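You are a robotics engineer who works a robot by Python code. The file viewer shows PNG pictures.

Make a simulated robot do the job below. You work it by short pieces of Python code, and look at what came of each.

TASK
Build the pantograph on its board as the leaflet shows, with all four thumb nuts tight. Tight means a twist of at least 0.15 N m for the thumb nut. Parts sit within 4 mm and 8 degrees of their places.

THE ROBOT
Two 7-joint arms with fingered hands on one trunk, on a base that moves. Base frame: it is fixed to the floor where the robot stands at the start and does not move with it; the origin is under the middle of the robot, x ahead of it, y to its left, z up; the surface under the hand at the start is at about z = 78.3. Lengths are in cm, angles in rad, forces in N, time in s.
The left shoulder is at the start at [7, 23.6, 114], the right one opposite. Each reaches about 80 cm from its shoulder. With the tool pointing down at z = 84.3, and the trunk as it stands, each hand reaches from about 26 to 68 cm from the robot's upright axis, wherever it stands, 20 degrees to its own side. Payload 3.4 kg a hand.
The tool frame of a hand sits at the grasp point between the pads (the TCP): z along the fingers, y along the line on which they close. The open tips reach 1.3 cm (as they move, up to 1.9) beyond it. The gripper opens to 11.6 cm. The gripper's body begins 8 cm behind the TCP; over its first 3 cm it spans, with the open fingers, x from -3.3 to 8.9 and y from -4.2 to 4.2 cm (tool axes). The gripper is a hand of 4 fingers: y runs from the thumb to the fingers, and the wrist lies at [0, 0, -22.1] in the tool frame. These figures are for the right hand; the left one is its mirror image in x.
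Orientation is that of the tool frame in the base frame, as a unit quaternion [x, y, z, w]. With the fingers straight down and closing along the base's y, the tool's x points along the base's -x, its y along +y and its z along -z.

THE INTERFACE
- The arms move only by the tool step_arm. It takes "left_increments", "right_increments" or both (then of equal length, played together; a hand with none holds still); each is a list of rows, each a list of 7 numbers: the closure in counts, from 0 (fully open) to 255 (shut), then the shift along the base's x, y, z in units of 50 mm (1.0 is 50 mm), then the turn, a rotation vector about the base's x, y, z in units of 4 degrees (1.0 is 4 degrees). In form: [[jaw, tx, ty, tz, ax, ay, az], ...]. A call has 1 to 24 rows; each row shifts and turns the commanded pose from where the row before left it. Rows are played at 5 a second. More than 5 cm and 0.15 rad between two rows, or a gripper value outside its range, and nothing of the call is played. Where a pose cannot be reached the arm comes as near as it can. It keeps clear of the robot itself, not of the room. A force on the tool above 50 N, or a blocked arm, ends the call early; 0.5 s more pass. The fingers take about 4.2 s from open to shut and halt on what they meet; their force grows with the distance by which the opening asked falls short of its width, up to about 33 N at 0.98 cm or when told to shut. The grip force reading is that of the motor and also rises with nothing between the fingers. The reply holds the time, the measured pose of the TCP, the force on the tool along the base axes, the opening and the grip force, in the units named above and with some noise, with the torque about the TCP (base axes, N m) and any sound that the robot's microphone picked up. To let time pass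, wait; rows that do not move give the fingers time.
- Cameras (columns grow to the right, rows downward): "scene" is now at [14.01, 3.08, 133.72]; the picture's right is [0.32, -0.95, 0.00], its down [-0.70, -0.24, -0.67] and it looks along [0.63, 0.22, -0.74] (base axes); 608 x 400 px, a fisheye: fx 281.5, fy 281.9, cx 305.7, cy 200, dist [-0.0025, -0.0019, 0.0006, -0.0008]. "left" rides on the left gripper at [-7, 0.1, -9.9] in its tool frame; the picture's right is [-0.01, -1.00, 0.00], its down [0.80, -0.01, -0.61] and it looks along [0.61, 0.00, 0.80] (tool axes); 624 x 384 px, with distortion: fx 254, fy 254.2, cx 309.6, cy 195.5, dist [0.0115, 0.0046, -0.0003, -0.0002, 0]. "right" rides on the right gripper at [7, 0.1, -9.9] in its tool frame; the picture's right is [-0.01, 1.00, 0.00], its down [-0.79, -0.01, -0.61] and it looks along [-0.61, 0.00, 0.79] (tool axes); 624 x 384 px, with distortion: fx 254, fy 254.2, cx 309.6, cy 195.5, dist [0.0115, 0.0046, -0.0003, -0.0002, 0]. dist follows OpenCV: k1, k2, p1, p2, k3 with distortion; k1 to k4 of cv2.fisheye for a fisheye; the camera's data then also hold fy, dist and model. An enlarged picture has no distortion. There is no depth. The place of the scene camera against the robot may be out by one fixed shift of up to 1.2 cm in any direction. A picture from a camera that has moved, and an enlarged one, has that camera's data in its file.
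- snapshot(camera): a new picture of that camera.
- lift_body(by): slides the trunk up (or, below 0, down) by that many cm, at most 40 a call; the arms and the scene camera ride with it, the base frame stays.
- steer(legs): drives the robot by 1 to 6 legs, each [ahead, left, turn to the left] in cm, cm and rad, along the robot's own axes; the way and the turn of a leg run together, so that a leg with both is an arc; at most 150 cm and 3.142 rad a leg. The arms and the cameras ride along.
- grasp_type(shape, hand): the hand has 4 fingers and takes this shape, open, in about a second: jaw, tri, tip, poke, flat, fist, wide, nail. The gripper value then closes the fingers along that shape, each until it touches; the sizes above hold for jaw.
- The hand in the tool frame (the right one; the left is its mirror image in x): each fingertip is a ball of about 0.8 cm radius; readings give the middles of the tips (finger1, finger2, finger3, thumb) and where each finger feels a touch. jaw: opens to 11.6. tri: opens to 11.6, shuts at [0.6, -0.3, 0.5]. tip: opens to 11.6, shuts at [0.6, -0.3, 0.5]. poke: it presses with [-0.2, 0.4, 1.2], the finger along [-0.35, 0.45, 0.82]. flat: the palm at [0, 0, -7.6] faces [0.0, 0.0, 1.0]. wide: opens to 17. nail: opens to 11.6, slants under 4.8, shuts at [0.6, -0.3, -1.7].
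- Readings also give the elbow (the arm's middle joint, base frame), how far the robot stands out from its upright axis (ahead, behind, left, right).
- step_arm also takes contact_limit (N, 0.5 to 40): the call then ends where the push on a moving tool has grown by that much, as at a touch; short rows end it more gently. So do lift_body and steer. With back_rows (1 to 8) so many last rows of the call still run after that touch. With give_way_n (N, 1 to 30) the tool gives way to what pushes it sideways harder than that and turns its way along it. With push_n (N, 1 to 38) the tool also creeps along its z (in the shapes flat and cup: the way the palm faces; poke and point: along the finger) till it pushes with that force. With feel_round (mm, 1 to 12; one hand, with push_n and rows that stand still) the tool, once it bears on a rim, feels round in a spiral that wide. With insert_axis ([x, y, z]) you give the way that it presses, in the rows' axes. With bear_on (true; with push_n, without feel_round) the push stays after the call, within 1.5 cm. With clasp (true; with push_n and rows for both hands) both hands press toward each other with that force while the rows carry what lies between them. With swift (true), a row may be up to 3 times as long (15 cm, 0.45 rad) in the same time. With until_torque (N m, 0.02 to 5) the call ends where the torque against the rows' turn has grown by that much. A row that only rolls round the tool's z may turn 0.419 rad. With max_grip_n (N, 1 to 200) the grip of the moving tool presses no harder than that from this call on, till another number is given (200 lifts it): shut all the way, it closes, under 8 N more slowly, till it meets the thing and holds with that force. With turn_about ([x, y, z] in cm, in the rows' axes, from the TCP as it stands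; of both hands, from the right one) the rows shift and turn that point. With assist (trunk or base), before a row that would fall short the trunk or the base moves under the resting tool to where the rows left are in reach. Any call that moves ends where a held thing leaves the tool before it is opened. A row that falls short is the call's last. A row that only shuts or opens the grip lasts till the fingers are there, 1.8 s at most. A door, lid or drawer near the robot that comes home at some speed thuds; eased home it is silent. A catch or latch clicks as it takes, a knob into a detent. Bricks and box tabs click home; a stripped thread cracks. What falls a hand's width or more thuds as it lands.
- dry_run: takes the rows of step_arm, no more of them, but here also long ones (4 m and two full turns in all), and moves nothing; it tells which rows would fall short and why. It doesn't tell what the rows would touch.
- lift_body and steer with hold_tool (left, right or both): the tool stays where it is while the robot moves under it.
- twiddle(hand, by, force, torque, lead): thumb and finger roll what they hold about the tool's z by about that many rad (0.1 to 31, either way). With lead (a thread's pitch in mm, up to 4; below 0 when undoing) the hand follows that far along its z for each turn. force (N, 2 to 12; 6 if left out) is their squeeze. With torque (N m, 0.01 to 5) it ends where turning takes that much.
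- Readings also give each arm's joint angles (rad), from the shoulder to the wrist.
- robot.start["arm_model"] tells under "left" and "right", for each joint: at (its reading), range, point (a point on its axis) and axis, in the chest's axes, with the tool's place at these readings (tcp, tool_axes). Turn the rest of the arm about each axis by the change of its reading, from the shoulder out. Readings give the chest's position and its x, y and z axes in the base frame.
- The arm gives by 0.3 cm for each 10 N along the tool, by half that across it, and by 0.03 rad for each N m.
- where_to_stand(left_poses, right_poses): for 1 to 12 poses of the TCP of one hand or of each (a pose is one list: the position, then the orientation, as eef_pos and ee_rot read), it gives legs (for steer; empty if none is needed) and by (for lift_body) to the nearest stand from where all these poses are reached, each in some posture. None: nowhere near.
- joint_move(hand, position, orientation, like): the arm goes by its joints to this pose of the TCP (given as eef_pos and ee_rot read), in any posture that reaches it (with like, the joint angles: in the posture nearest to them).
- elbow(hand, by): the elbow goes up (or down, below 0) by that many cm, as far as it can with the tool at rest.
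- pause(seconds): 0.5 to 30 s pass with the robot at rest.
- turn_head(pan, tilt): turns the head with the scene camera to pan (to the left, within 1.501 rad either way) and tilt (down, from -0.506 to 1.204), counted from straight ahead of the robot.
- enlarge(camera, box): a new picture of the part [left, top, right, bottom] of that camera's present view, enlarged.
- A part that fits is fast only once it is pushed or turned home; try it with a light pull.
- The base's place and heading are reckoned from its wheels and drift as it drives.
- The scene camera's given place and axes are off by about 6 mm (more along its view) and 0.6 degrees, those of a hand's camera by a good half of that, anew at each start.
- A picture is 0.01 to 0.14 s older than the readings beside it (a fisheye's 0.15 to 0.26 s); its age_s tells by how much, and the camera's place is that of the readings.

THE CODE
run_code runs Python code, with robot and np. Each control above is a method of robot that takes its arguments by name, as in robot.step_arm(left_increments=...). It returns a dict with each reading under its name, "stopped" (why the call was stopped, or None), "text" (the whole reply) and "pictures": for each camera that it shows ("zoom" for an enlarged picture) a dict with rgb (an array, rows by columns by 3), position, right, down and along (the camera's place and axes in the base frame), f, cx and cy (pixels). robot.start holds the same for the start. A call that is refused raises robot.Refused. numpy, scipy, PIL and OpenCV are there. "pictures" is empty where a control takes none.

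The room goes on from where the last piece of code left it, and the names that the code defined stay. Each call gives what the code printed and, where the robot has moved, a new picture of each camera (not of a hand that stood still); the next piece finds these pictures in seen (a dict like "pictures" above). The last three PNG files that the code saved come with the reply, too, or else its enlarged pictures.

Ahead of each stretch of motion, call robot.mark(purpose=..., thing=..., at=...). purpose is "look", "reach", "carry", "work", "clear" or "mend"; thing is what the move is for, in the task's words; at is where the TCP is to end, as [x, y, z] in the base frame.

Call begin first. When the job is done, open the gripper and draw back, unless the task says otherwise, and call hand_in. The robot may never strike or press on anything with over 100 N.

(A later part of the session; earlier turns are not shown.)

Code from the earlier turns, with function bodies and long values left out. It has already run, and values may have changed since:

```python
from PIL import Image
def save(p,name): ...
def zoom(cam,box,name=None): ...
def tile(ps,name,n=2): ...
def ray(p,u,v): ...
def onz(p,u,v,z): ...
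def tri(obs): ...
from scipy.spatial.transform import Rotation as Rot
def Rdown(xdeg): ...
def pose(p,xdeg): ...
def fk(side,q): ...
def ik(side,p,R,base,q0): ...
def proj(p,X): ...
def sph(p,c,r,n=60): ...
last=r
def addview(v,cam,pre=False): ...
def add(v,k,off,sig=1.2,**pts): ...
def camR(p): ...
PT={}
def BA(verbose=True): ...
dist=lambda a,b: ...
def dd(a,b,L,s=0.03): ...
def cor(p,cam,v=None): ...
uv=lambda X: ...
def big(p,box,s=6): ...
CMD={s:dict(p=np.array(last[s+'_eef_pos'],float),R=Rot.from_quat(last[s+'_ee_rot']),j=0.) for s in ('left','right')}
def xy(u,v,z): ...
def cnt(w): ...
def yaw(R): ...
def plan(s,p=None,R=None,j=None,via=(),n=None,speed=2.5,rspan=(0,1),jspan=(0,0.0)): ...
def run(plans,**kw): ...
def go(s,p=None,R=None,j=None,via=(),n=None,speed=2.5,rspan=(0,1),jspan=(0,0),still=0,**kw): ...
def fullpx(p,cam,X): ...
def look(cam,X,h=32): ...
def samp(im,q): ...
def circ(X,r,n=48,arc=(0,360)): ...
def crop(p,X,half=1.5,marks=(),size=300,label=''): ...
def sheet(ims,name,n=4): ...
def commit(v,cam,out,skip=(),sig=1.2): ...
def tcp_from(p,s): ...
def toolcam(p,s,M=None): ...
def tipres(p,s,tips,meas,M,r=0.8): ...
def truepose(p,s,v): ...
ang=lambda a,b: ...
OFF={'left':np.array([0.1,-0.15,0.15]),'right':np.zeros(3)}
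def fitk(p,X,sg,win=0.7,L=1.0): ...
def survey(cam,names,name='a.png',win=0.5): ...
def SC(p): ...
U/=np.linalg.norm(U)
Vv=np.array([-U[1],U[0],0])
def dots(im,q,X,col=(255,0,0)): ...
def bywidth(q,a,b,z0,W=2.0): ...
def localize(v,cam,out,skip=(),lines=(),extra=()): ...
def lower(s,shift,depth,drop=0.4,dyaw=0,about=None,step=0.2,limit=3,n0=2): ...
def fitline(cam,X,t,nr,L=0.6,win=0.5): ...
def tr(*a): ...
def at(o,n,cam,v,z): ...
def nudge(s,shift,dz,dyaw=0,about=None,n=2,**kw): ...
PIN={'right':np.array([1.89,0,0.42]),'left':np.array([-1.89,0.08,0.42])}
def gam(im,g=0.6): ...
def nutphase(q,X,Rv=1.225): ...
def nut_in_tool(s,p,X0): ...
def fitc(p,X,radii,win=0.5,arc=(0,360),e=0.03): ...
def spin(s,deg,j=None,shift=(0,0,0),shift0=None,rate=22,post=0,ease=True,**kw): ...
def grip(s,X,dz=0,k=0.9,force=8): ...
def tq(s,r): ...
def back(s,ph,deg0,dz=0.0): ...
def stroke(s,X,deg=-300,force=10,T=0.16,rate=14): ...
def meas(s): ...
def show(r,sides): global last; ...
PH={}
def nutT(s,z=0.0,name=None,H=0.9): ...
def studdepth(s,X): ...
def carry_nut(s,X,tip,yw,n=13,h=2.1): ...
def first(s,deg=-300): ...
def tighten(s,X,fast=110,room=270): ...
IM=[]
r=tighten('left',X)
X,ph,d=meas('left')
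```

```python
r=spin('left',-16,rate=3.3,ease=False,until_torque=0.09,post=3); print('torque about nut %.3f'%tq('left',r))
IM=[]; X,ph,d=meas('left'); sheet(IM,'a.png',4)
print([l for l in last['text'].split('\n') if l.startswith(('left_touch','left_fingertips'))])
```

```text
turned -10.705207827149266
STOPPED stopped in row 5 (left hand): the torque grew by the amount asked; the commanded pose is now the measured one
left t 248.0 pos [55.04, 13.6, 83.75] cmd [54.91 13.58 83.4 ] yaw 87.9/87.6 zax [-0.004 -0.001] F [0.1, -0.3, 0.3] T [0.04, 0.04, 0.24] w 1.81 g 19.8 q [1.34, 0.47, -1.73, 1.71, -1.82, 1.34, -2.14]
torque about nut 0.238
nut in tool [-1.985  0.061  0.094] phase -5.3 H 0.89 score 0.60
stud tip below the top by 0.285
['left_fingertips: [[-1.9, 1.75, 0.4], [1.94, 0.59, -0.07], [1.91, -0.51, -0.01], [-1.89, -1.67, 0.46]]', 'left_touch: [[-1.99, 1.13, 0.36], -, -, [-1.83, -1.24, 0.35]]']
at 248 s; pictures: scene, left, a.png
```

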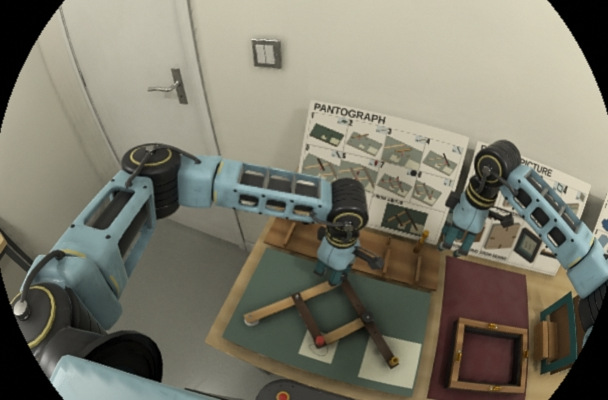

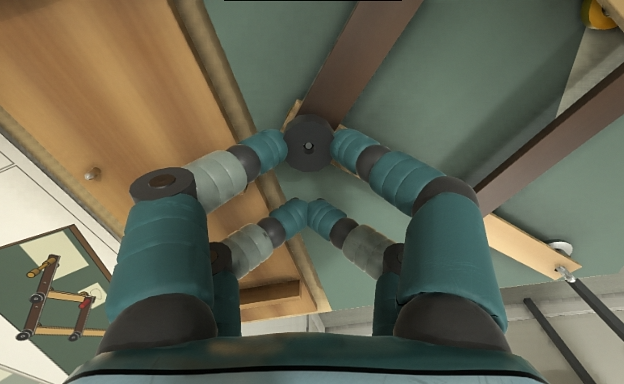

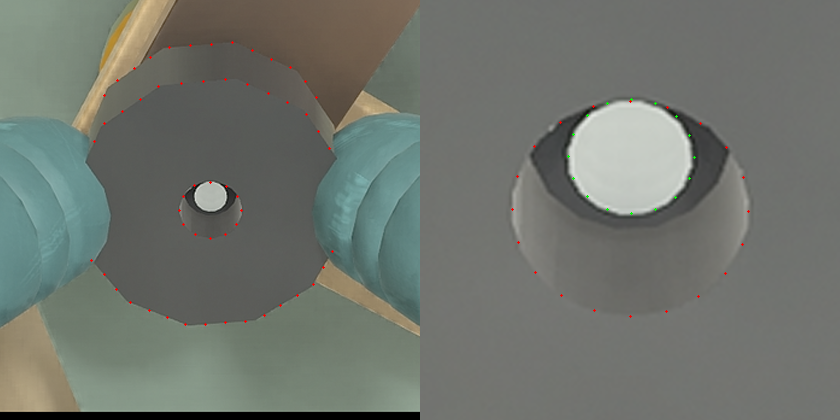

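```python
def plan_turn(s,p,dyaw,via,n,rspan):
    c=CMD[s]; rows,cc=plan(s,p,Rot.from_euler('z',np.sign(dyaw)*10,degrees=True)*c['R'],via=via,n=n,rspan=rspan)
    for w in rows: w[6]*=abs(dyaw)/10
    cc['R']=Rot.from_euler('z',dyaw,degrees=True)*c['R']; return rows,cc
o3=survey('scene',['p3','p4','q3','q2','bNL'],'b.png'); localize('s18','scene',o3)
o1=survey('right',['n2','n1','bFR'],'a.png',win=0.4); localize('rz','right',o1)
q=cor(o1['n2'][0],'right','rz'); PH['n2']=nutphase(q,onz(q,*o1['n2'][1],PT['n2'][2]))[0]
yw=-80+((PH['n2']+80+15)%30-15); print(PH,yw)
OFF['left']=np.array([0.17,-0.22,0.12]); CMD['left']['p']=np.array([54.95,13.72,83.55]); c=CMD['left']['p'].copy()
gp=np.r_[PT['n2'][:2],82.8]-Rdown(yw).apply(PIN['left'])-OFF['left']
robot.mark(purpose="clear",thing="thumb nut",at=(c+[0,0,4]).round(1).tolist())
r=go('left',j=cnt(3.3),n=1)
robot.mark(purpose="reach",thing="thumb nut",at=(gp-[0,0,3.0]).round(1).tolist())
rows,cc=plan_turn('left',gp,yw-(yaw(CMD['left']['R'])-360),[c+[0,0,4.5],gp+[0,0,4.5]],18,(0.12,0.88))
r=run({'left':(rows+[[cc['j'],0,0,0,0,0,0]],cc)},swift=True)
X,ph,_=nutT('left',z=3.0,name='a.png')
```

```text
p3 [37.266  3.787 80.081] d [-0.122 -0.012] score 1.69
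p4 [35.638 10.622 80.08 ] d [-0.122  0.   ] score 1.72
q3 [ 40.353 -13.982  80.077] d [-0.127 -0.024] score 1.72
q2 [ 50.307 -11.613  80.077] d [-0.104 -0.022] score 1.69
bNL [28.893 25.986 80.074] d [-0.142  0.021] score 1.07
s18 res [-0.1 -0.   0.   0.1  0.1 -0.3 -0.2  0.2  0.3 -0.1] corr [ 0.078  0.007 -0.067] [ 0.003 -0.053 -0.008]
n2 [66.182 28.243 80.197] d [ 0.034 -0.028] score 3.18
n1 [65.526 32.633 80.209] d [ 0.054 -0.036] score 3.36
bFR [63.073 -8.968 80.076] d [0.072 0.028] score 1.11
rz res [-0.3 -0.   0.1  0.   0.2 -0. ] corr [-0.051 -0.037  0.035] [-0.003  0.021 -0.023]
{'n1': np.float64(28.0), 'n3': np.float64(5.0), 'n2': np.float64(28.0)} -92.0
left t 249.2 pos [55.04, 13.61, 83.78] cmd [54.95 13.72 83.55] yaw 87.7/87.6 zax [-0.006 -0.003] F [-0.23, -0.31, -0.49] T [0.01, 0.0, 0.0] w 3.45 g 0.0 q [1.34, 0.47, -1.73, 1.71, -1.82, 1.34, -2.15]
left t 253.3 pos [66.0, 26.3, 83.08] cmd [65.96 26.58 83.1 ] yaw -92.3/-92.0 zax [0.001 0.001] F [0.5, 0.3, -0.5] T [-0.02, 0.02, -0.03] w 3.47 g 0.1 q [1.25, 0.43, -1.5, 1.1, -1.81, 1.38, 0.4]
nut in tool [-1.946  0.139  2.885] phase -0.2 H 0.89 score 0.69
at 253 s; pictures: scene, left, b.png, a.png
```

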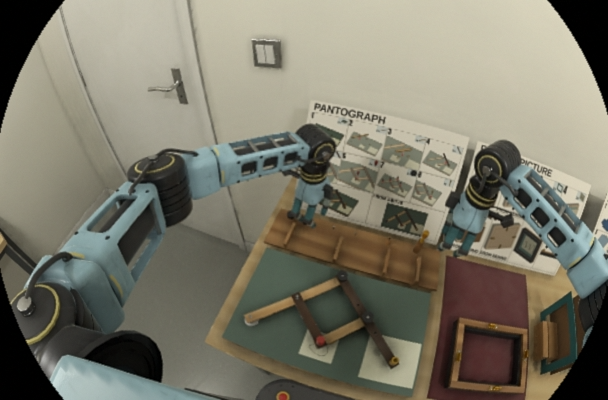

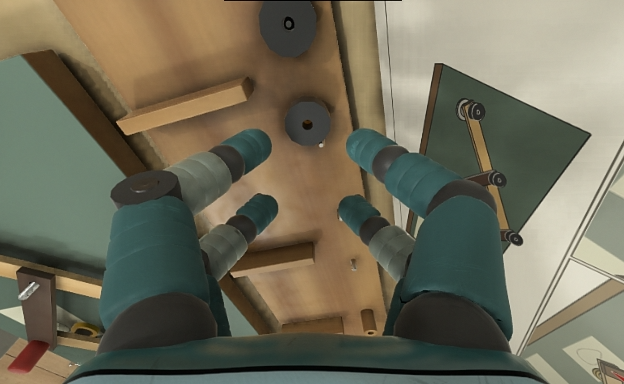

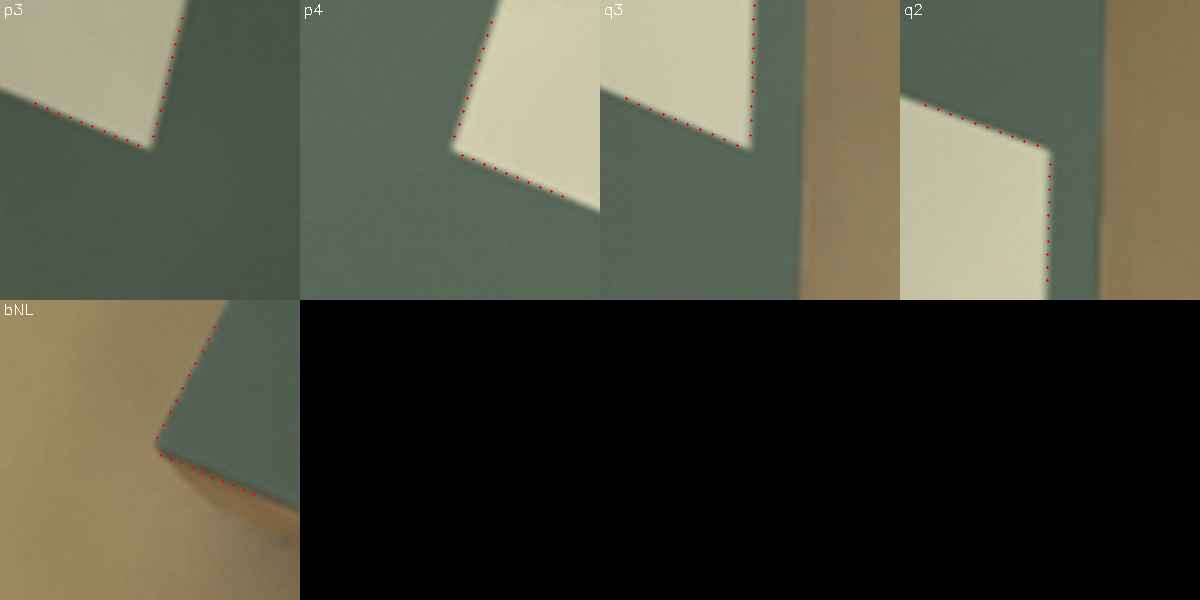

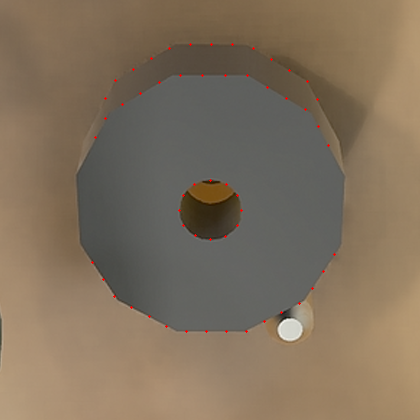

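```python
o3=survey('scene',['p3','p4','q3','q2','bNL','bFR'],'b.png'); localize('s19','scene',o3)
o3b=survey('scene',['Mtip','Otip','P','D1','D3'],'b.png',win=0.3)
for n in o3b:
    Y=at(o3b,n,'scene','s19',PT[n][2]); print(n,Y,Y-PT[n])
    if n!='Otip': PT[n]=Y
def pick_nut(s,X):
    d=CMD[s]['R'].apply(np.r_[(X-PIN[s])[:2],X[2]-0.0])
    r=go(s,CMD[s]['p']+d,n=5,contact_limit=3); X,ph,i1=nutT(s)
    assert not r['stopped'] and abs(X[2])<0.25
    grip(s,X,dz=-X[2],k=0.8); return nutT(s)
X,ph,i1=pick_nut('left',X)
OFF['left']=np.array([0.1,-0.05,0.19])
r=carry_nut('left',X,PT['Mtip'],5,n=17)
X,ph,i2=nutT('left'); sheet([i1,i2],'c.png')
o2=survey('left',['bFL','n1','bFR','q2','D1','D3','P'],'a.png',win=0.35)
```

```text
p3 [37.293  3.801 80.081] d [-0.094  0.002] score 1.68
p4 [35.665 10.634 80.08 ] d [-0.096  0.013] score 1.72
q3 [ 40.382 -13.969  80.077] d [-0.098 -0.012] score 1.72
q2 [ 50.334 -11.599  80.077] d [-0.077 -0.008] score 1.69
bNL [28.921 25.996 80.074] d [-0.113  0.031] score 1.09
bFR [62.948 -9.008 80.076] d [-0.053 -0.012] score 0.86
s19 res [-0.1 -0.   0.   0.1  0.2 -0.2  0.   0.1  0.2 -0.1 -0.3  0.2] corr [ 0.079 -0.003 -0.071] [ 0.001 -0.025 -0.009]
Mtip [45.643 17.389 83.195] d [-0.175  0.006] score 0.94
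Otip [36.282 23.159 82.695] d [-0.087  0.005] score 0.84
P [43.264 -7.008 84.1  ] d [-0.065 -0.103] score 4.28
D1 [51.126  5.393 82.03 ] d [-0.175 -0.016] score 1.41
D3 [47.192 -0.806 82.06 ] d [-0.028  0.014] score 1.36
Mtip [45.729 17.369 83.195] [-0.089 -0.015  0.   ]
Otip [36.379 23.132 82.695] [ 0.01  -0.022  0.   ]
P [43.348 -7.001 84.1  ] [ 0.018 -0.095  0.   ]
D1 [51.206  5.385 82.03 ] [-0.095 -0.024  0.   ]
D3 [47.274 -0.806 82.06 ] [0.054 0.014 0.   ]
left t 254.9 pos [65.96, 26.44, 80.23] cmd [65.87 26.62 80.22] yaw -92.3/-92.0 zax [0.001 0.001] F [-0.1, 0.3, -0.6] T [0.01, -0.03, -0.03] w 3.47 g 0.0 q [1.21, 0.4, -1.51, 1.04, -1.82, 1.32, 0.37]
nut in tool [-1.91   0.014  0.09 ] phase -0.2 H 0.89 score 0.71
left t 256.3 pos [65.9, 26.51, 80.19] cmd [65.9  26.62 80.12] yaw -92.3/-92.0 zax [0.001 0.001] F [-0.03, -0.09, -0.08] T [0.01, -0.01, -0.01] w 1.88 g 7.7 q [1.2, 0.4, -1.51, 1.03, -1.82, 1.32, 0.37]
nut in tool [-1.883  0.07   0.001] phase -2.2 H 0.89 score 0.79
every row is in reach
left fingertips at the last pose, as now bent (base frame): [[45.9, 15.5, 84.9], [49.6, 16.9, 85.2], [49.4, 18.3, 85.2], [45.6, 18.9, 84.9]]
left t 260.7 pos [47.66, 17.33, 85.36] cmd [47.5  17.65 85.11] yaw 4.7/5.0 zax [0.004 0.002] F [-1.1, 0.4, -0.1] T [-0.04, 0.01, 0.01] w 1.87 g 8.0 q [1.07, 0.76, -1.46, 2.08, -2.0, 1.54, 2.72]
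nut in tool [-1.874  0.082  0.034] phase -2.4 H 0.90 score 0.78
bFL [52.864 31.636 80.067] d [-0.427 -0.168] score 1.12
n1 [65.161 32.491 80.209] d [-0.311 -0.179] score 0.70
bFR [62.985 -8.897 80.076] d [-0.017  0.099] score 1.73
D1 [51.237  5.383 82.03 ] d [ 0.032 -0.003] score 2.24
at 261 s; pictures: scene, left, b.png, c.png, a.png
```

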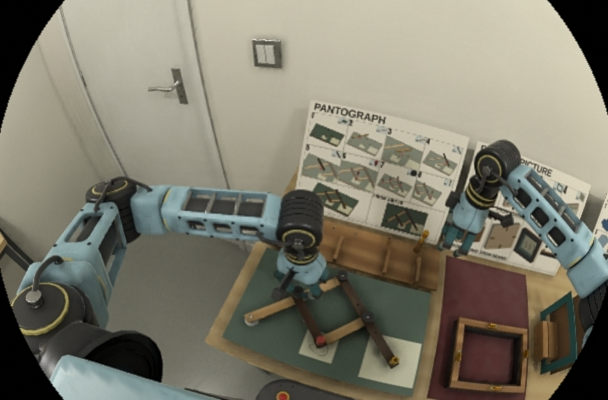

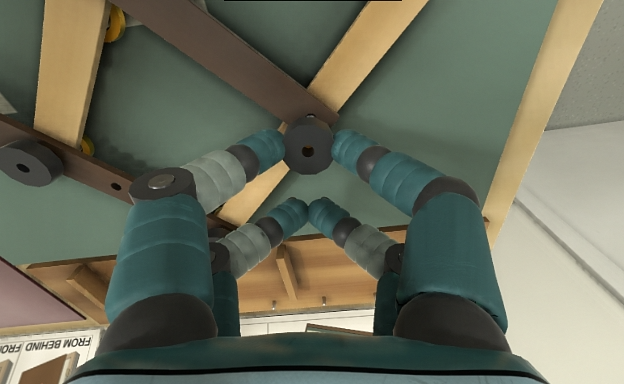

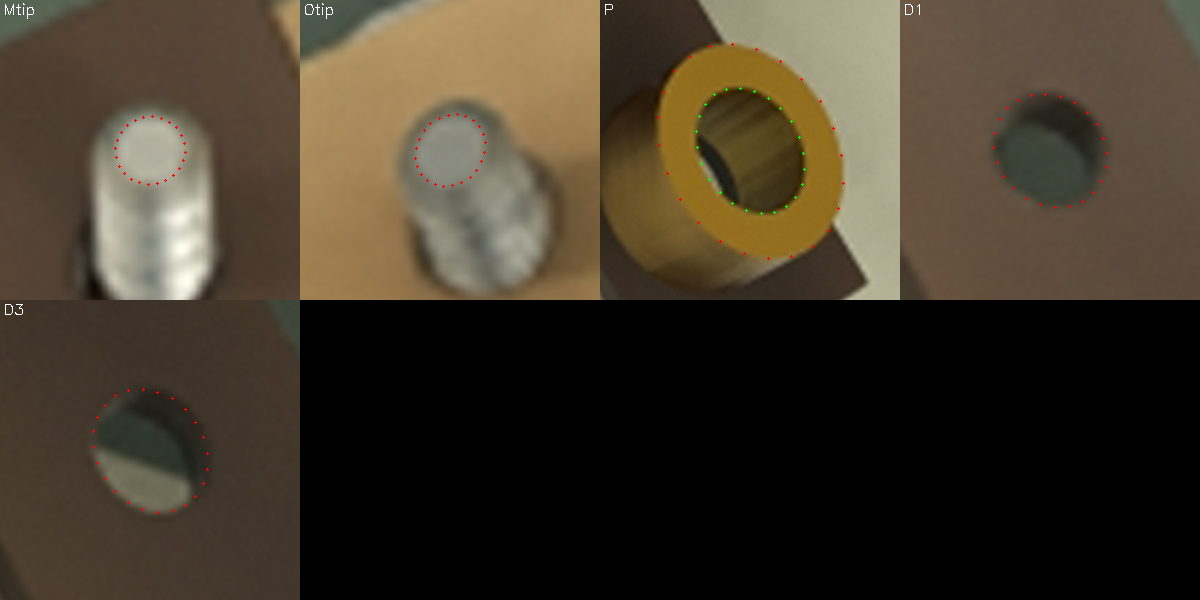

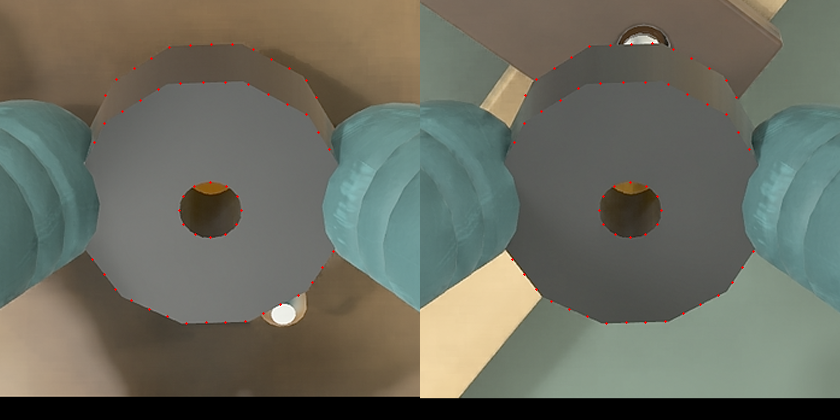

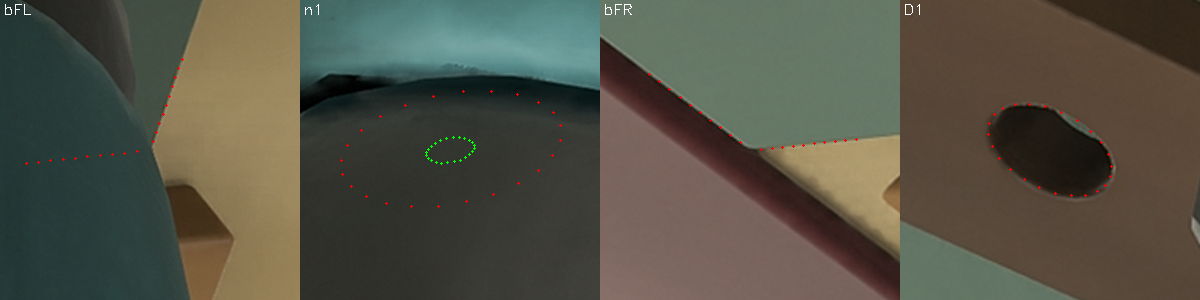

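```python
eL=(PT['bNL']-PT['bFL']);eL/=np.linalg.norm(eL)
ln=[fitline('left',PT['bFL']+13*eL,Vv,U,win=0.25),fitline('left',PT['bFL']+5*eL,Vv,U,win=0.25),fitline('left',PT['bFL']+14.3*U,U,Vv,win=0.3,L=0.4)]
localize('lp','left',o2,skip=('bFL','n1'),lines=ln); P,R=truepose(o2['D1'][0],'left','lp'); print(P,R.as_matrix()[:,2],P-CMD['left']['p'])
N=P+R.apply(X); Nb=P+R.apply(X+[0,0,1.3]); print('nut',N-PT['Mtip'],Nb-PT['Mtip'])
p=zoom('left',[258,85,362,149]); q=cor(p,'left','lp'); B=np.r_[PT['Mtip'][:2],82.0]
Image.fromarray(crop(q,B,0.8,[circ(B,0.25,30),circ(B-[0,0,0.1],0.25,30)],size=600)).save('a.png')
```

```text
line 0.045 2.63
line 0.065 4.1
line -0.01 5.99
lp res [-0.5 -0.2  0.4 -0.  -0.7  0.6 -0.1] corr [-0.076  0.041  0.014] [-0.011 -0.117 -0.053]
[47.739 17.54  85.373] [ 0.004  0.003 -1.   ] [ 0.24  -0.113  0.266]
nut [ 0.149 -0.066  2.136] [ 0.154 -0.062  0.836]
at 261 s; pictures: a.png
```

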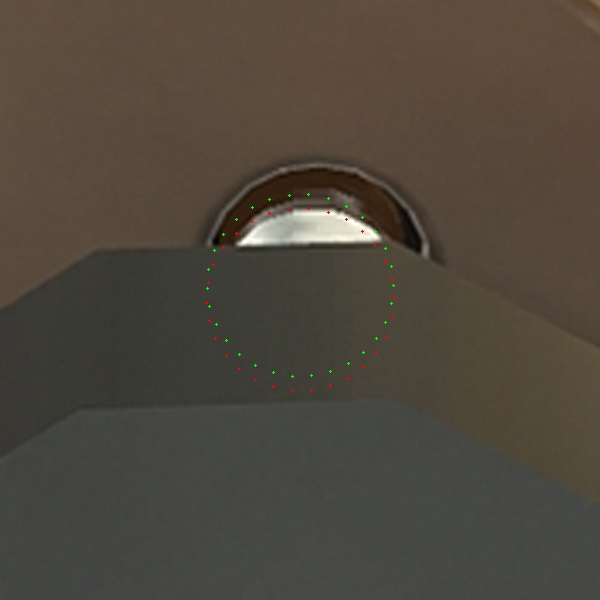

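```python
OFF['left']=P-CMD['left']['p']
r=lower('left',[-0.15,0.085],1.82,drop=0.35,n0=2,limit=2,step=0.15)
IM=[]; X,ph,d=meas('left'); sheet(IM,'a.png')
```

```text
STOPPED stopped in row 12 (left hand): the force on the tool changed by as much as was asked; the commanded pose now lies on the row's line, as far along as the tool got
left t 263.6 pos [47.55, 17.52, 83.87] cmd [47.55 17.52 83.87] yaw 4.6/5.0 zax [0.002 0.002] F [-0.8, 0.1, 0.1] T [0.01, -0.02, -0.02] w 1.86 g 8.2 q [1.05, 0.76, -1.48, 2.06, -2.04, 1.51, 2.71]
nut in tool [-1.877  0.071  0.017] phase -2.6 H 0.90 score 0.63
stud tip below the top by 0.535
at 264 s; pictures: scene, left, a.png
```

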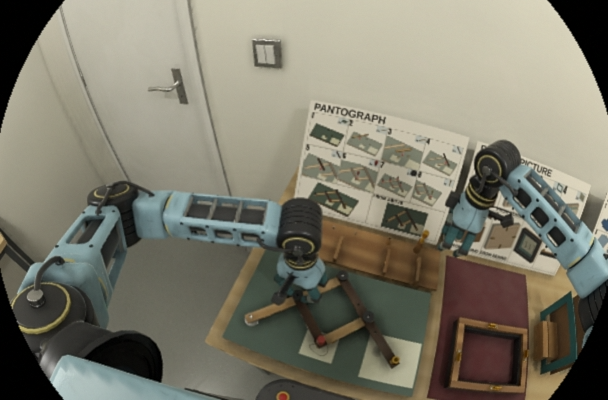

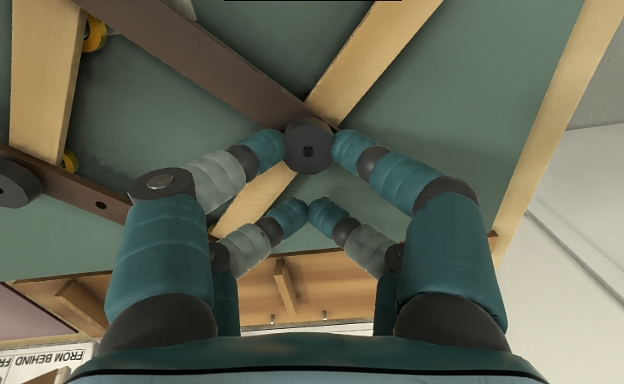

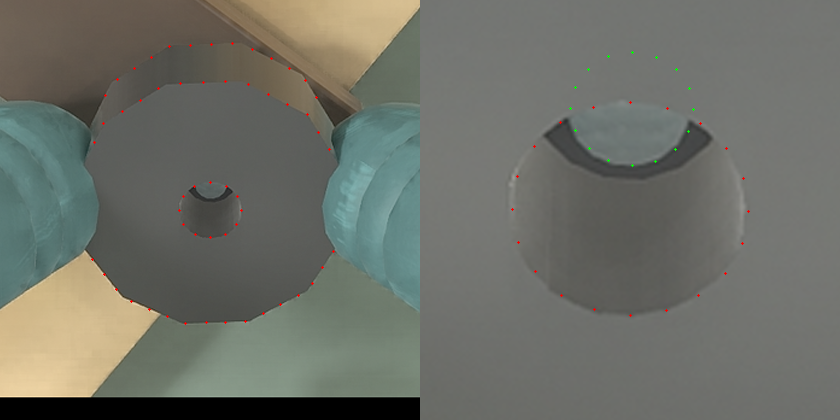

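```python
robot.mark(purpose="work",thing="thumb nut",at=(PT['Mtip']+[0,0,0.3]).round(1).tolist())
IM=[]
r=first('left',-310); X,ph,d=meas('left')
assert not r['stopped'] and d<0.51
for dz in (0.05,0.03):
    r=back('left',0,312,dz); X,ph,d=meas('left')
    assert not r['stopped'] and np.linalg.norm((X-PIN['left'])[:2])<0.35 and -0.2<X[2]<0.25
    r=stroke('left',X,-312,rate=15); X,ph,d=meas('left')
    if r['stopped']: break
sheet(IM[-8:],'a.png',4)
```

```text
left t 268.0 pos [44.0, 16.34, 83.58] cmd [43.82 16.52 83.6 ] yaw -150.3/-150.0 zax [ 0.001 -0.004] F [1.4, 1.2, 0.8] T [0.02, 0.01, 0.08] w 1.85 g 8.3 q [1.27, 0.78, -1.76, 2.19, -1.99, 1.37, 0.18]
left t 272.4 pos [46.65, 18.89, 83.63] cmd [46.51 19.12 83.6 ] yaw 54.8/55.0 zax [-0.007 -0.004] F [-0.2, -0.2, 1.3] T [-0.03, 0.0, 0.05] w 1.83 g 7.9 q [1.48, 0.77, -1.95, 2.09, -1.86, 1.23, -2.62]
nut in tool [-1.942  0.111 -0.033] phase -6.6 H 0.88 score 0.62
stud tip below the top by 0.455
left t 273.8 pos [46.66, 18.87, 83.59] cmd [46.51 19.12 83.6 ] yaw 54.9/55.0 zax [-0.008 -0.002] F [0.05, -0.33, 0.54] T [-0.02, 0.0, 0.0] w 3.31 g 0.1 q [1.48, 0.77, -1.95, 2.09, -1.86, 1.23, -2.62]
left t 277.8 pos [47.39, 17.66, 83.63] cmd [47.34 17.8  83.65] yaw 7.0/7.0 zax [-0.002  0.006] F [-0.4, -1.3, 0.7] T [0.0, -0.02, -0.03] w 3.35 g 0.1 q [0.93, 0.74, -1.36, 2.06, -2.1, 1.58, 2.71]
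nut in tool [-1.995  0.093 -0.075] phase 5.6 H 0.89 score 0.61
stud tip below the top by 0.470
left t 279.6 pos [47.45, 17.53, 83.57] cmd [47.27 17.76 83.65] yaw 6.9/7.0 zax [-0.002  0.006] F [-0.11, 0.5, -0.06] T [0.0, -0.01, -0.01] w 1.71 g 10.2 q [0.92, 0.74, -1.36, 2.06, -2.1, 1.58, 2.71]
left t 284.5 pos [46.48, 18.87, 83.68] cmd [46.43 19.07 83.58] yaw 54.9/55.0 zax [-0.006  0.003] F [0.4, 1.3, 0.2] T [0.0, -0.03, 0.05] w 1.73 g 9.9 q [1.46, 0.77, -1.93, 2.1, -1.87, 1.24, -2.61]
torque about nut 0.057
nut in tool [-1.863  0.182 -0.069] phase 4.7 H 0.89 score 0.62
stud tip below the top by 0.395
left t 285.9 pos [46.47, 18.83, 83.66] cmd [46.43 19.07 83.58] yaw 54.9/55.0 zax [-0.006  0.003] F [0.36, 0.17, -0.36] T [0.0, -0.01, 0.04] w 3.34 g 0.1 q [1.46, 0.77, -1.93, 2.09, -1.87, 1.24, -2.61]
left t 289.6 pos [47.51, 17.54, 83.66] cmd [47.27 17.76 83.61] yaw 7.0/7.0 zax [-0.004 -0.   ] F [-0.4, -0.3, 0.4] T [0.01, 0.0, 0.03] w 3.37 g 0.1 q [0.93, 0.74, -1.36, 2.06, -2.09, 1.58, 2.71]
nut in tool [-1.954  0.056  0.1  ] phase -13.2 H 0.88 score 0.62
stud tip below the top by 0.395
left t 291.0 pos [47.44, 17.52, 83.72] cmd [47.23 17.75 83.61] yaw 6.7/7.0 zax [-0.006 -0.   ] F [0.43, 0.41, -0.33] T [0.0, -0.01, 0.04] w 2.08 g 10.1 q [0.93, 0.74, -1.36, 2.06, -2.09, 1.58, 2.7]
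left t 295.9 pos [46.56, 18.85, 83.71] cmd [46.4  19.06 83.55] yaw 54.6/55.0 zax [-0.001 -0.003] F [2.4, 0.7, 0.8] T [0.04, -0.02, 0.04] w 1.96 g 10.3 q [1.48, 0.77, -1.95, 2.1, -1.87, 1.23, -2.61]
torque about nut 0.009
nut in tool [-1.891  0.085  0.023] phase -14.0 H 0.88 score 0.64
stud tip below the top by 0.325
at 296 s; pictures: scene, left, a.png
```

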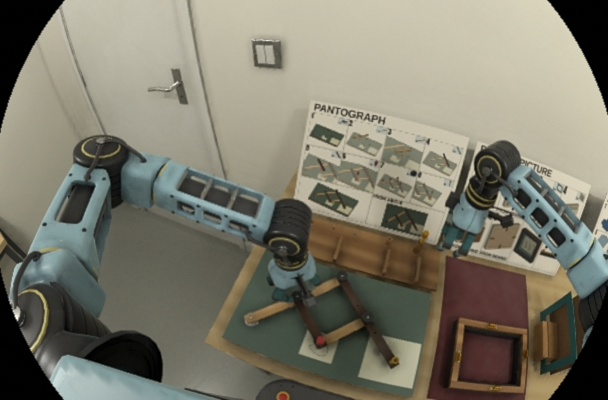

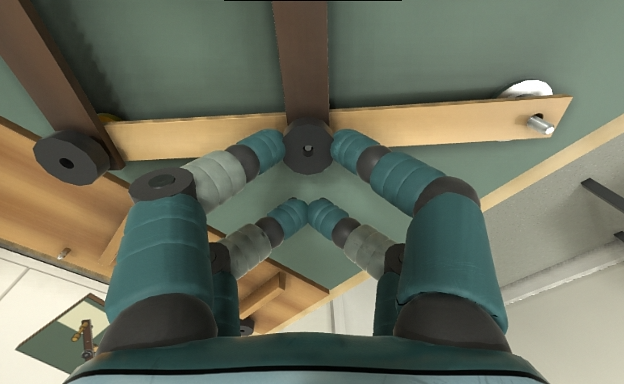

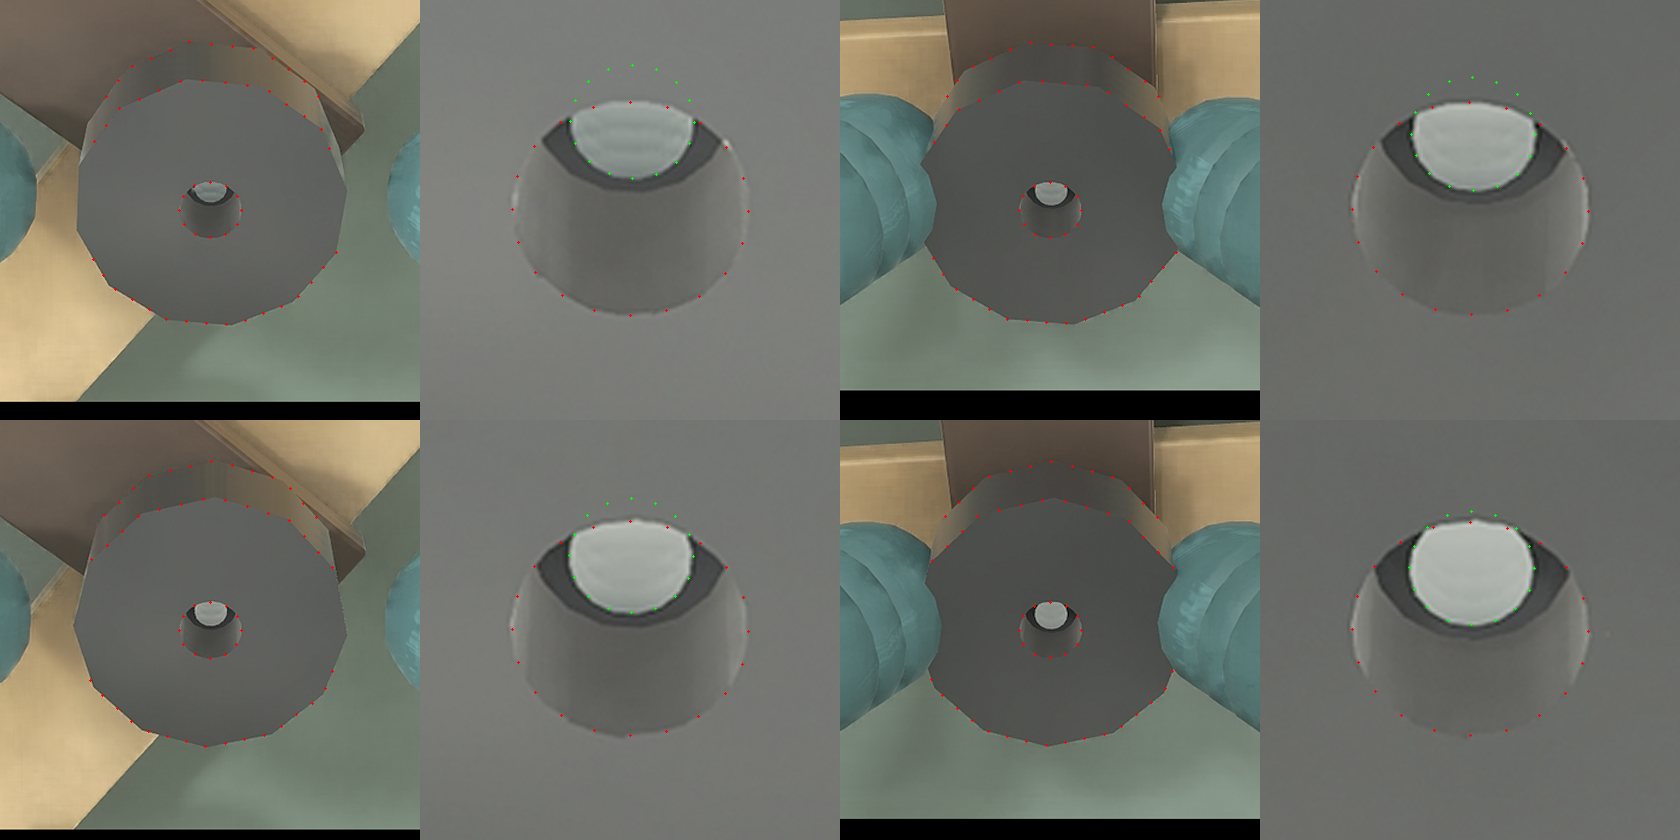

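```python
def tighten(s,X,fast=170,room=295):
    grip(s,X,force=20)
    r=spin(s,-fast,rate=8.2,ease=False,shift=(0,0,-0.08*fast/360),until_torque=0.18); t=tq(s,r); print('torque about nut %.3f'%t)
    if not r['stopped']:
        a=min(room-fast,120); r=spin(s,-a,rate=5.05,ease=False,shift=(0,0,-0.015),until_torque=0.19); print('torque about nut %.3f'%tq(s,r))
    return r
IM=[]
r=back('left',ph,270,-0.05); X,ph,d=meas('left')
assert np.linalg.norm((X-PIN['left'])[:2])<0.35 and -0.2<X[2]<0.25
r=tighten('left',X); X,ph,d=meas('left')
sheet(IM,'a.png',4)
print([l for l in last['text'].split('\n') if l.startswith(('left_touch','left_fingertips'))])
```

```text
left t 297.3 pos [46.62, 18.85, 83.73] cmd [46.4  19.06 83.55] yaw 54.8/55.0 zax [-0.003  0.001] F [0.6, 0.29, 0.22] T [-0.01, 0.0, -0.02] w 3.2 g 0.1 q [1.48, 0.77, -1.95, 2.1, -1.87, 1.23, -2.61]
left t 300.7 pos [47.33, 16.48, 83.65] cmd [47.14 16.83 83.5 ] yaw -21.1/-21.0 zax [0.001 0.004] F [0.0, -0.2, 0.4] T [0.0, 0.02, 0.03] w 3.2 g 0.0 q [0.98, 0.72, -1.42, 2.06, -2.08, 1.56, 2.27]
nut in tool [-1.957 -0.126  0.094] phase 0.5 H 0.89 score 0.73
stud tip below the top by 0.330
left t 301.6 pos [47.36, 16.72, 83.71] cmd [47.16 16.99 83.5 ] yaw -21.4/-21.0 zax [0.003 0.004] F [0.71, 0.49, 0.34] T [-0.02, -0.03, -0.04] w 2.14 g 20.4 q [0.98, 0.73, -1.42, 2.07, -2.08, 1.56, 2.26]
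left t 306.3 pos [43.74, 17.82, 83.67] cmd [43.47 17.94 83.46] yaw 168.7/169.0 zax [-0.003 -0.008] F [3.6, 1.1, 0.1] T [0.05, 0.01, 0.1] w 1.91 g 19.8 q [1.29, 0.83, -1.79, 2.2, -1.98, 1.35, -0.57]
torque about nut 0.068
turned -69.82739194094005
STOPPED stopped in row 15 (left hand): the torque grew by the amount asked; the commanded pose is now the measured one
left t 310.6 pos [45.21, 19.34, 83.63] cmd [45.   19.5  83.45] yaw 98.9/99.2 zax [-0.004 -0.005] F [2.4, -1.5, -0.2] T [0.04, 0.02, 0.2] w 1.82 g 20.2 q [1.42, 0.83, -1.9, 2.15, -1.91, 1.27, -1.84]
torque about nut 0.160
nut in tool [-2.01   0.122  0.068] phase -11.9 H 0.90 score 0.65
stud tip below the top by 0.285
['left_fingertips: [[-1.97, 1.76, 0.37], [1.9, 0.42, -0.04], [1.87, -0.52, -0.01], [-1.96, -1.66, 0.37]]', 'left_touch: [[-1.91, 1.17, 0.43], -, -, [-1.92, -1.11, 0.37]]']
at 311 s; pictures: scene, left, a.png
```

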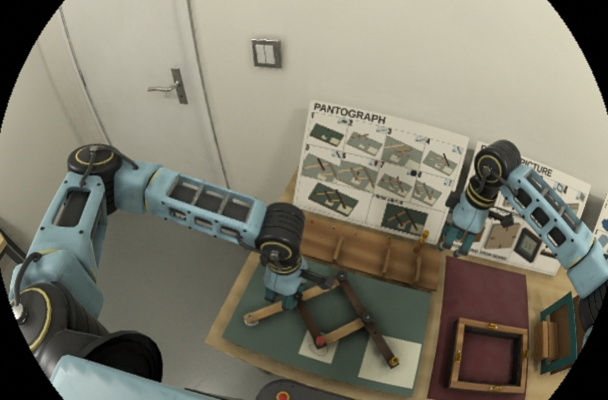

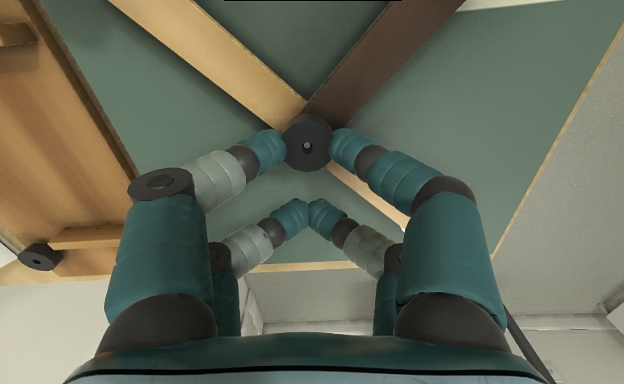

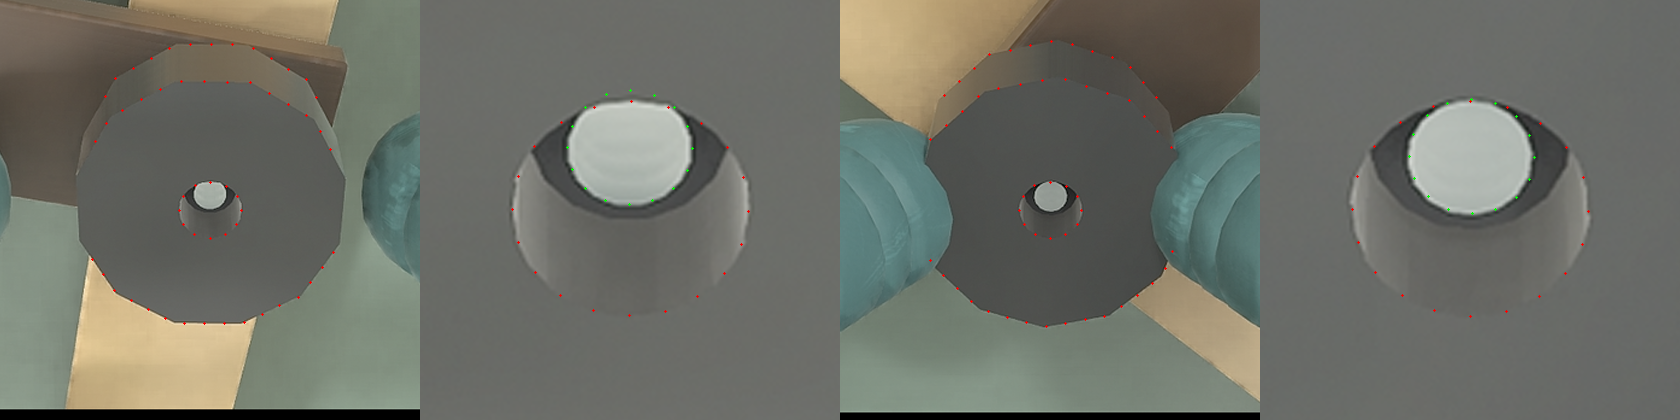

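```python
r=spin('left',-18,rate=3.6,ease=False,shift=(0.06,-0.03,0),until_torque=0.14,post=3); print('torque about nut %.3f'%tq('left',r))
IM=[]; X,ph,d=meas('left'); sheet(IM,'a.png',4)
print([l for l in last['text'].split('\n') if l.startswith(('left_touch','left_fingertips'))])
```

```text
left t 313.1 pos [45.85, 19.26, 83.66] cmd [45.66 19.49 83.45] yaw 81.2/81.2 zax [-0.006  0.   ] F [1.43, 0.33, -0.05] T [0.0, 0.0, 0.28] w 1.82 g 20.0 q [1.44, 0.81, -1.91, 2.13, -1.89, 1.26, -2.15]
torque about nut 0.254
nut in tool [-1.975  0.106  0.054] phase 13.6 H 0.88 score 0.62
stud tip below the top by 0.285
['left_fingertips: [[-1.97, 1.76, 0.37], [1.9, 0.42, -0.04], [1.87, -0.52, -0.01], [-1.96, -1.66, 0.37]]', 'left_touch: [[-1.87, 1.18, 0.44], -, -, [-1.82, -1.1, 0.36]]']
at 313 s; pictures: scene, left, a.png
```

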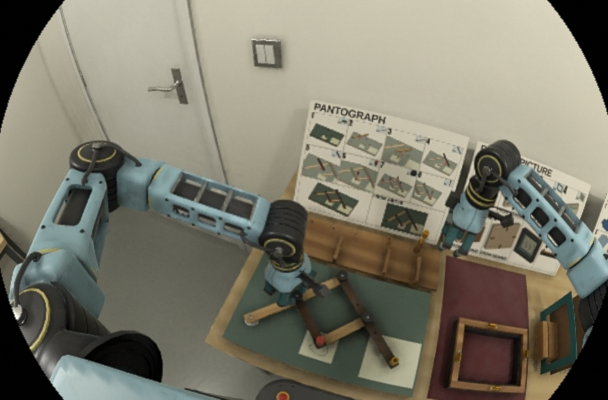

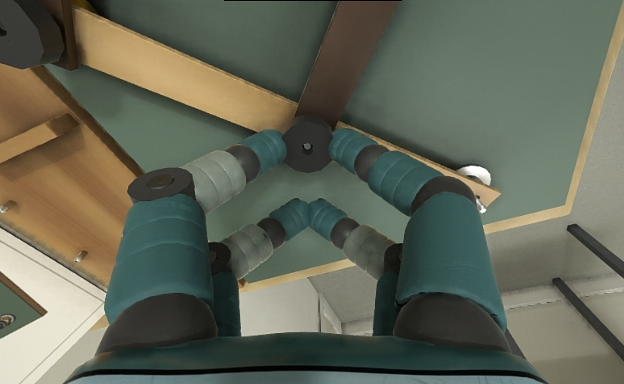

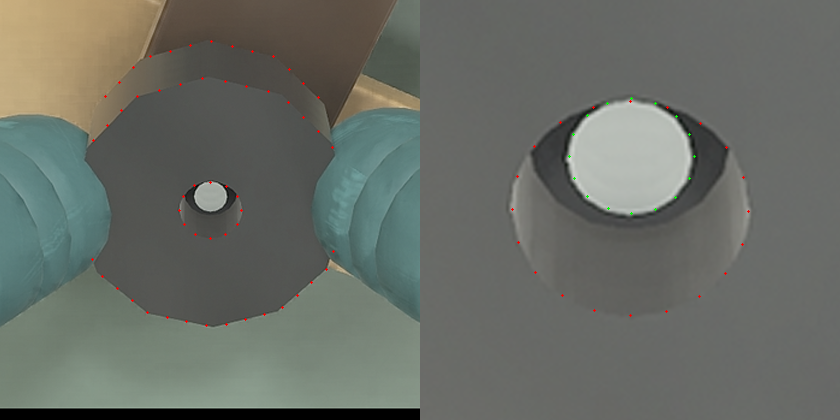

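```python
yw=-74
OFF['left']=np.array([0.25,-0.25,0.1]); c=CMD['left']['p'].copy()
gp=np.r_[PT['n1'][:2],82.8]-Rdown(yw).apply(PIN['left'])-OFF['left']
robot.mark(purpose="clear",thing="thumb nut",at=(c+[0,0,4]).round(1).tolist())
r=go('left',j=cnt(3.3),n=1)
robot.mark(purpose="reach",thing="thumb nut",at=(gp-[0,0,3.0]).round(1).tolist())
rows,cc=plan_turn('left',gp,yw-(yaw(CMD['left']['R'])-360),[c+[0,0,4.5],gp+[0,0,4.5]],19,(0.1,0.9))
r=run({'left':(rows+[[cc['j'],0,0,0,0,0,0]],cc)},swift=True)
X,ph,_=nutT('left',z=3.0,name='a.png')
```

```text
left t 314.5 pos [45.8, 19.24, 83.61] cmd [45.66 19.49 83.45] yaw 80.8/81.2 zax [-0.004 -0.001] F [0.5, -0.1, -0.2] T [-0.05, -0.01, 0.02] w 3.27 g 0.1 q [1.44, 0.81, -1.91, 2.13, -1.89, 1.26, -2.16]
left t 319.1 pos [65.94, 31.0, 83.17] cmd [65.8  31.1  83.12] yaw -74.3/-74.0 zax [0.001 0.004] F [0.2, -0.2, 0.3] T [0.03, 0.01, 0.02] w 3.33 g 0.0 q [1.34, 0.49, -1.65, 1.06, -1.67, 1.3, 0.62]
nut in tool [-1.858  0.115  2.921] phase -12.4 H 0.89 score 0.63
at 319 s; pictures: scene, left, a.png
```

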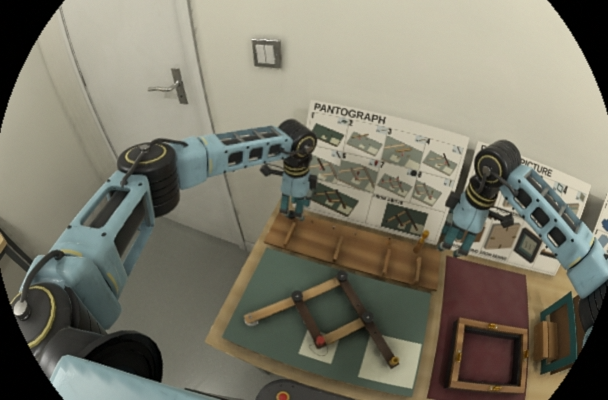

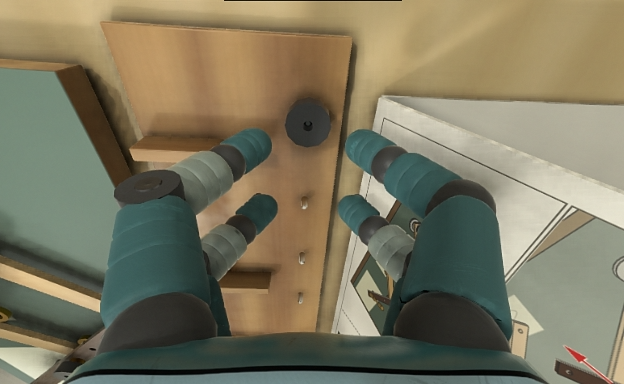

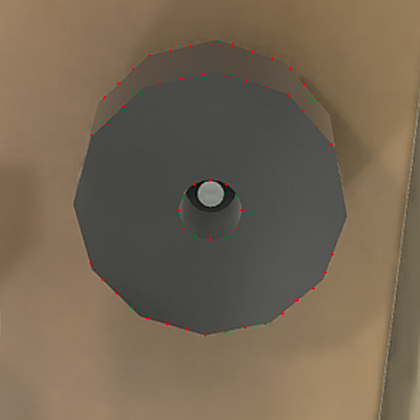

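```python
X,ph,i1=pick_nut('left',X)
base=[15.0,-2.75,0.2457,124.0]
for yw in (0,-150,-310):
    R_=Rdown(yw); print(yw,ik('left',np.r_[PT['Otip'][:2],84]-R_.apply(PIN['left']),R_.as_matrix(),base,np.array([0.8,1.0,-1.4,2.3,-2.1,1.5,np.radians(yw)+2.6])))
OFF['left']=np.array([0.15,-0.1,0.2]); Rt=Rdown(-5); tp=PT['Otip']+[0,0,2.1]-Rt.apply(X)-OFF['left']
robot.mark(purpose="carry",thing="thumb nut",at=(tp-[0,0,1.6]).round(1).tolist())
r=robot.lift_body(by=4)
for s in CMD: CMD[s]['p']=CMD[s]['p']+[0,0,4]
show(r,['left']); assert not r['stopped']
c=CMD['left']['p']; kw=dict(via=[np.r_[c[:2]+[-2,-0.3],86.2],np.r_[tp[:2],86.6]],n=16,rspan=(0.05,0.9))
t=robot.dry_run(left_increments=plan('left',tp,Rt,**kw)[0])['text']; print(t); assert 'every row is in reach' in t
r=go('left',tp,Rt,**kw)
X,ph,i2=nutT('left'); sheet([i1,i2],'c.png')
o2=survey('left',['bFL','p1','p4','q1','bFR'],'a.png',win=0.3)
```

```text
left t 320.8 pos [65.86, 30.87, 80.34] cmd [65.75 31.03 80.2 ] yaw -74.3/-74.0 zax [0.002 0.003] F [-0.8, -0.2, 0.6] T [0.01, -0.03, 0.01] w 3.33 g 0.0 q [1.29, 0.46, -1.66, 1.0, -1.68, 1.25, 0.6]
nut in tool [-2.05   0.014  0.167] phase -12.5 H 0.89 score 0.57
left t 322.1 pos [65.9, 30.84, 80.25] cmd [65.75 31.14 80.03] yaw -74.3/-74.0 zax [0.001 0.004] F [-0.25, -0.12, 0.03] T [0.0, 0.02, 0.01] w 1.93 g 8.2 q [1.29, 0.45, -1.66, 0.98, -1.68, 1.25, 0.59]
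nut in tool [-1.998  0.053 -0.1  ] phase -7.2 H 0.86 score 0.53
0 (array([ 0.758,  1.109, -1.422,  2.315, -2.229,  1.391,  2.564]), np.float64(4.847822567013817e-05))
-150 (array([ 0.717,  1.157, -1.475,  2.422, -2.315,  1.386,  0.027]), np.float64(8.529335576182595e-05))
-310 (array([ 0.748,  1.174, -1.418,  2.332, -2.222,  1.356, -2.879]), np.float64(6.43899998040313e-05))
left t 323.2 pos [66.12, 30.85, 84.24] cmd [65.75 31.14 84.03] yaw -74.3/-74.0 zax [0.001 0.004] F [-0.1, -1.2, 0.2] T [-0.03, 0.01, 0.01] w 1.92 g 8.3 q [1.3, 0.45, -1.69, 0.98, -1.65, 1.24, 0.59]
every row is in reach
left fingertips at the last pose, as now bent (base frame): [[36.3, 21.4, 84.3], [40.2, 22.0, 84.6], [40.3, 23.4, 84.6], [36.7, 24.8, 84.3]]
left t 326.9 pos [38.46, 23.01, 84.67] cmd [38.21 23.13 84.5 ] yaw -5.4/-5.0 zax [-0.004  0.002] F [-0.6, -0.2, 0.7] T [0.0, 0.01, -0.01] w 1.92 g 8.0 q [1.15, 1.09, -1.82, 2.33, -2.16, 1.28, 2.58]
nut in tool [-1.974  0.039 -0.081] phase -6.3 H 0.88 score 0.84
bFL [53.715 31.426 80.067] d [ 0.424 -0.377] score 0.29
p1 [41.681 12.24  80.075] d [0.078 0.227] score 0.98
p4 [35.725 10.629 80.08 ] d [-0.036  0.007] score 1.85
q1 [47.611  0.003 80.083] d [-0.037  0.029] score 1.61
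bFR [62.934 -8.935 80.076] d [-0.067  0.061] score 0.88
at 327 s; pictures: scene, right, left, c.png, a.png
```

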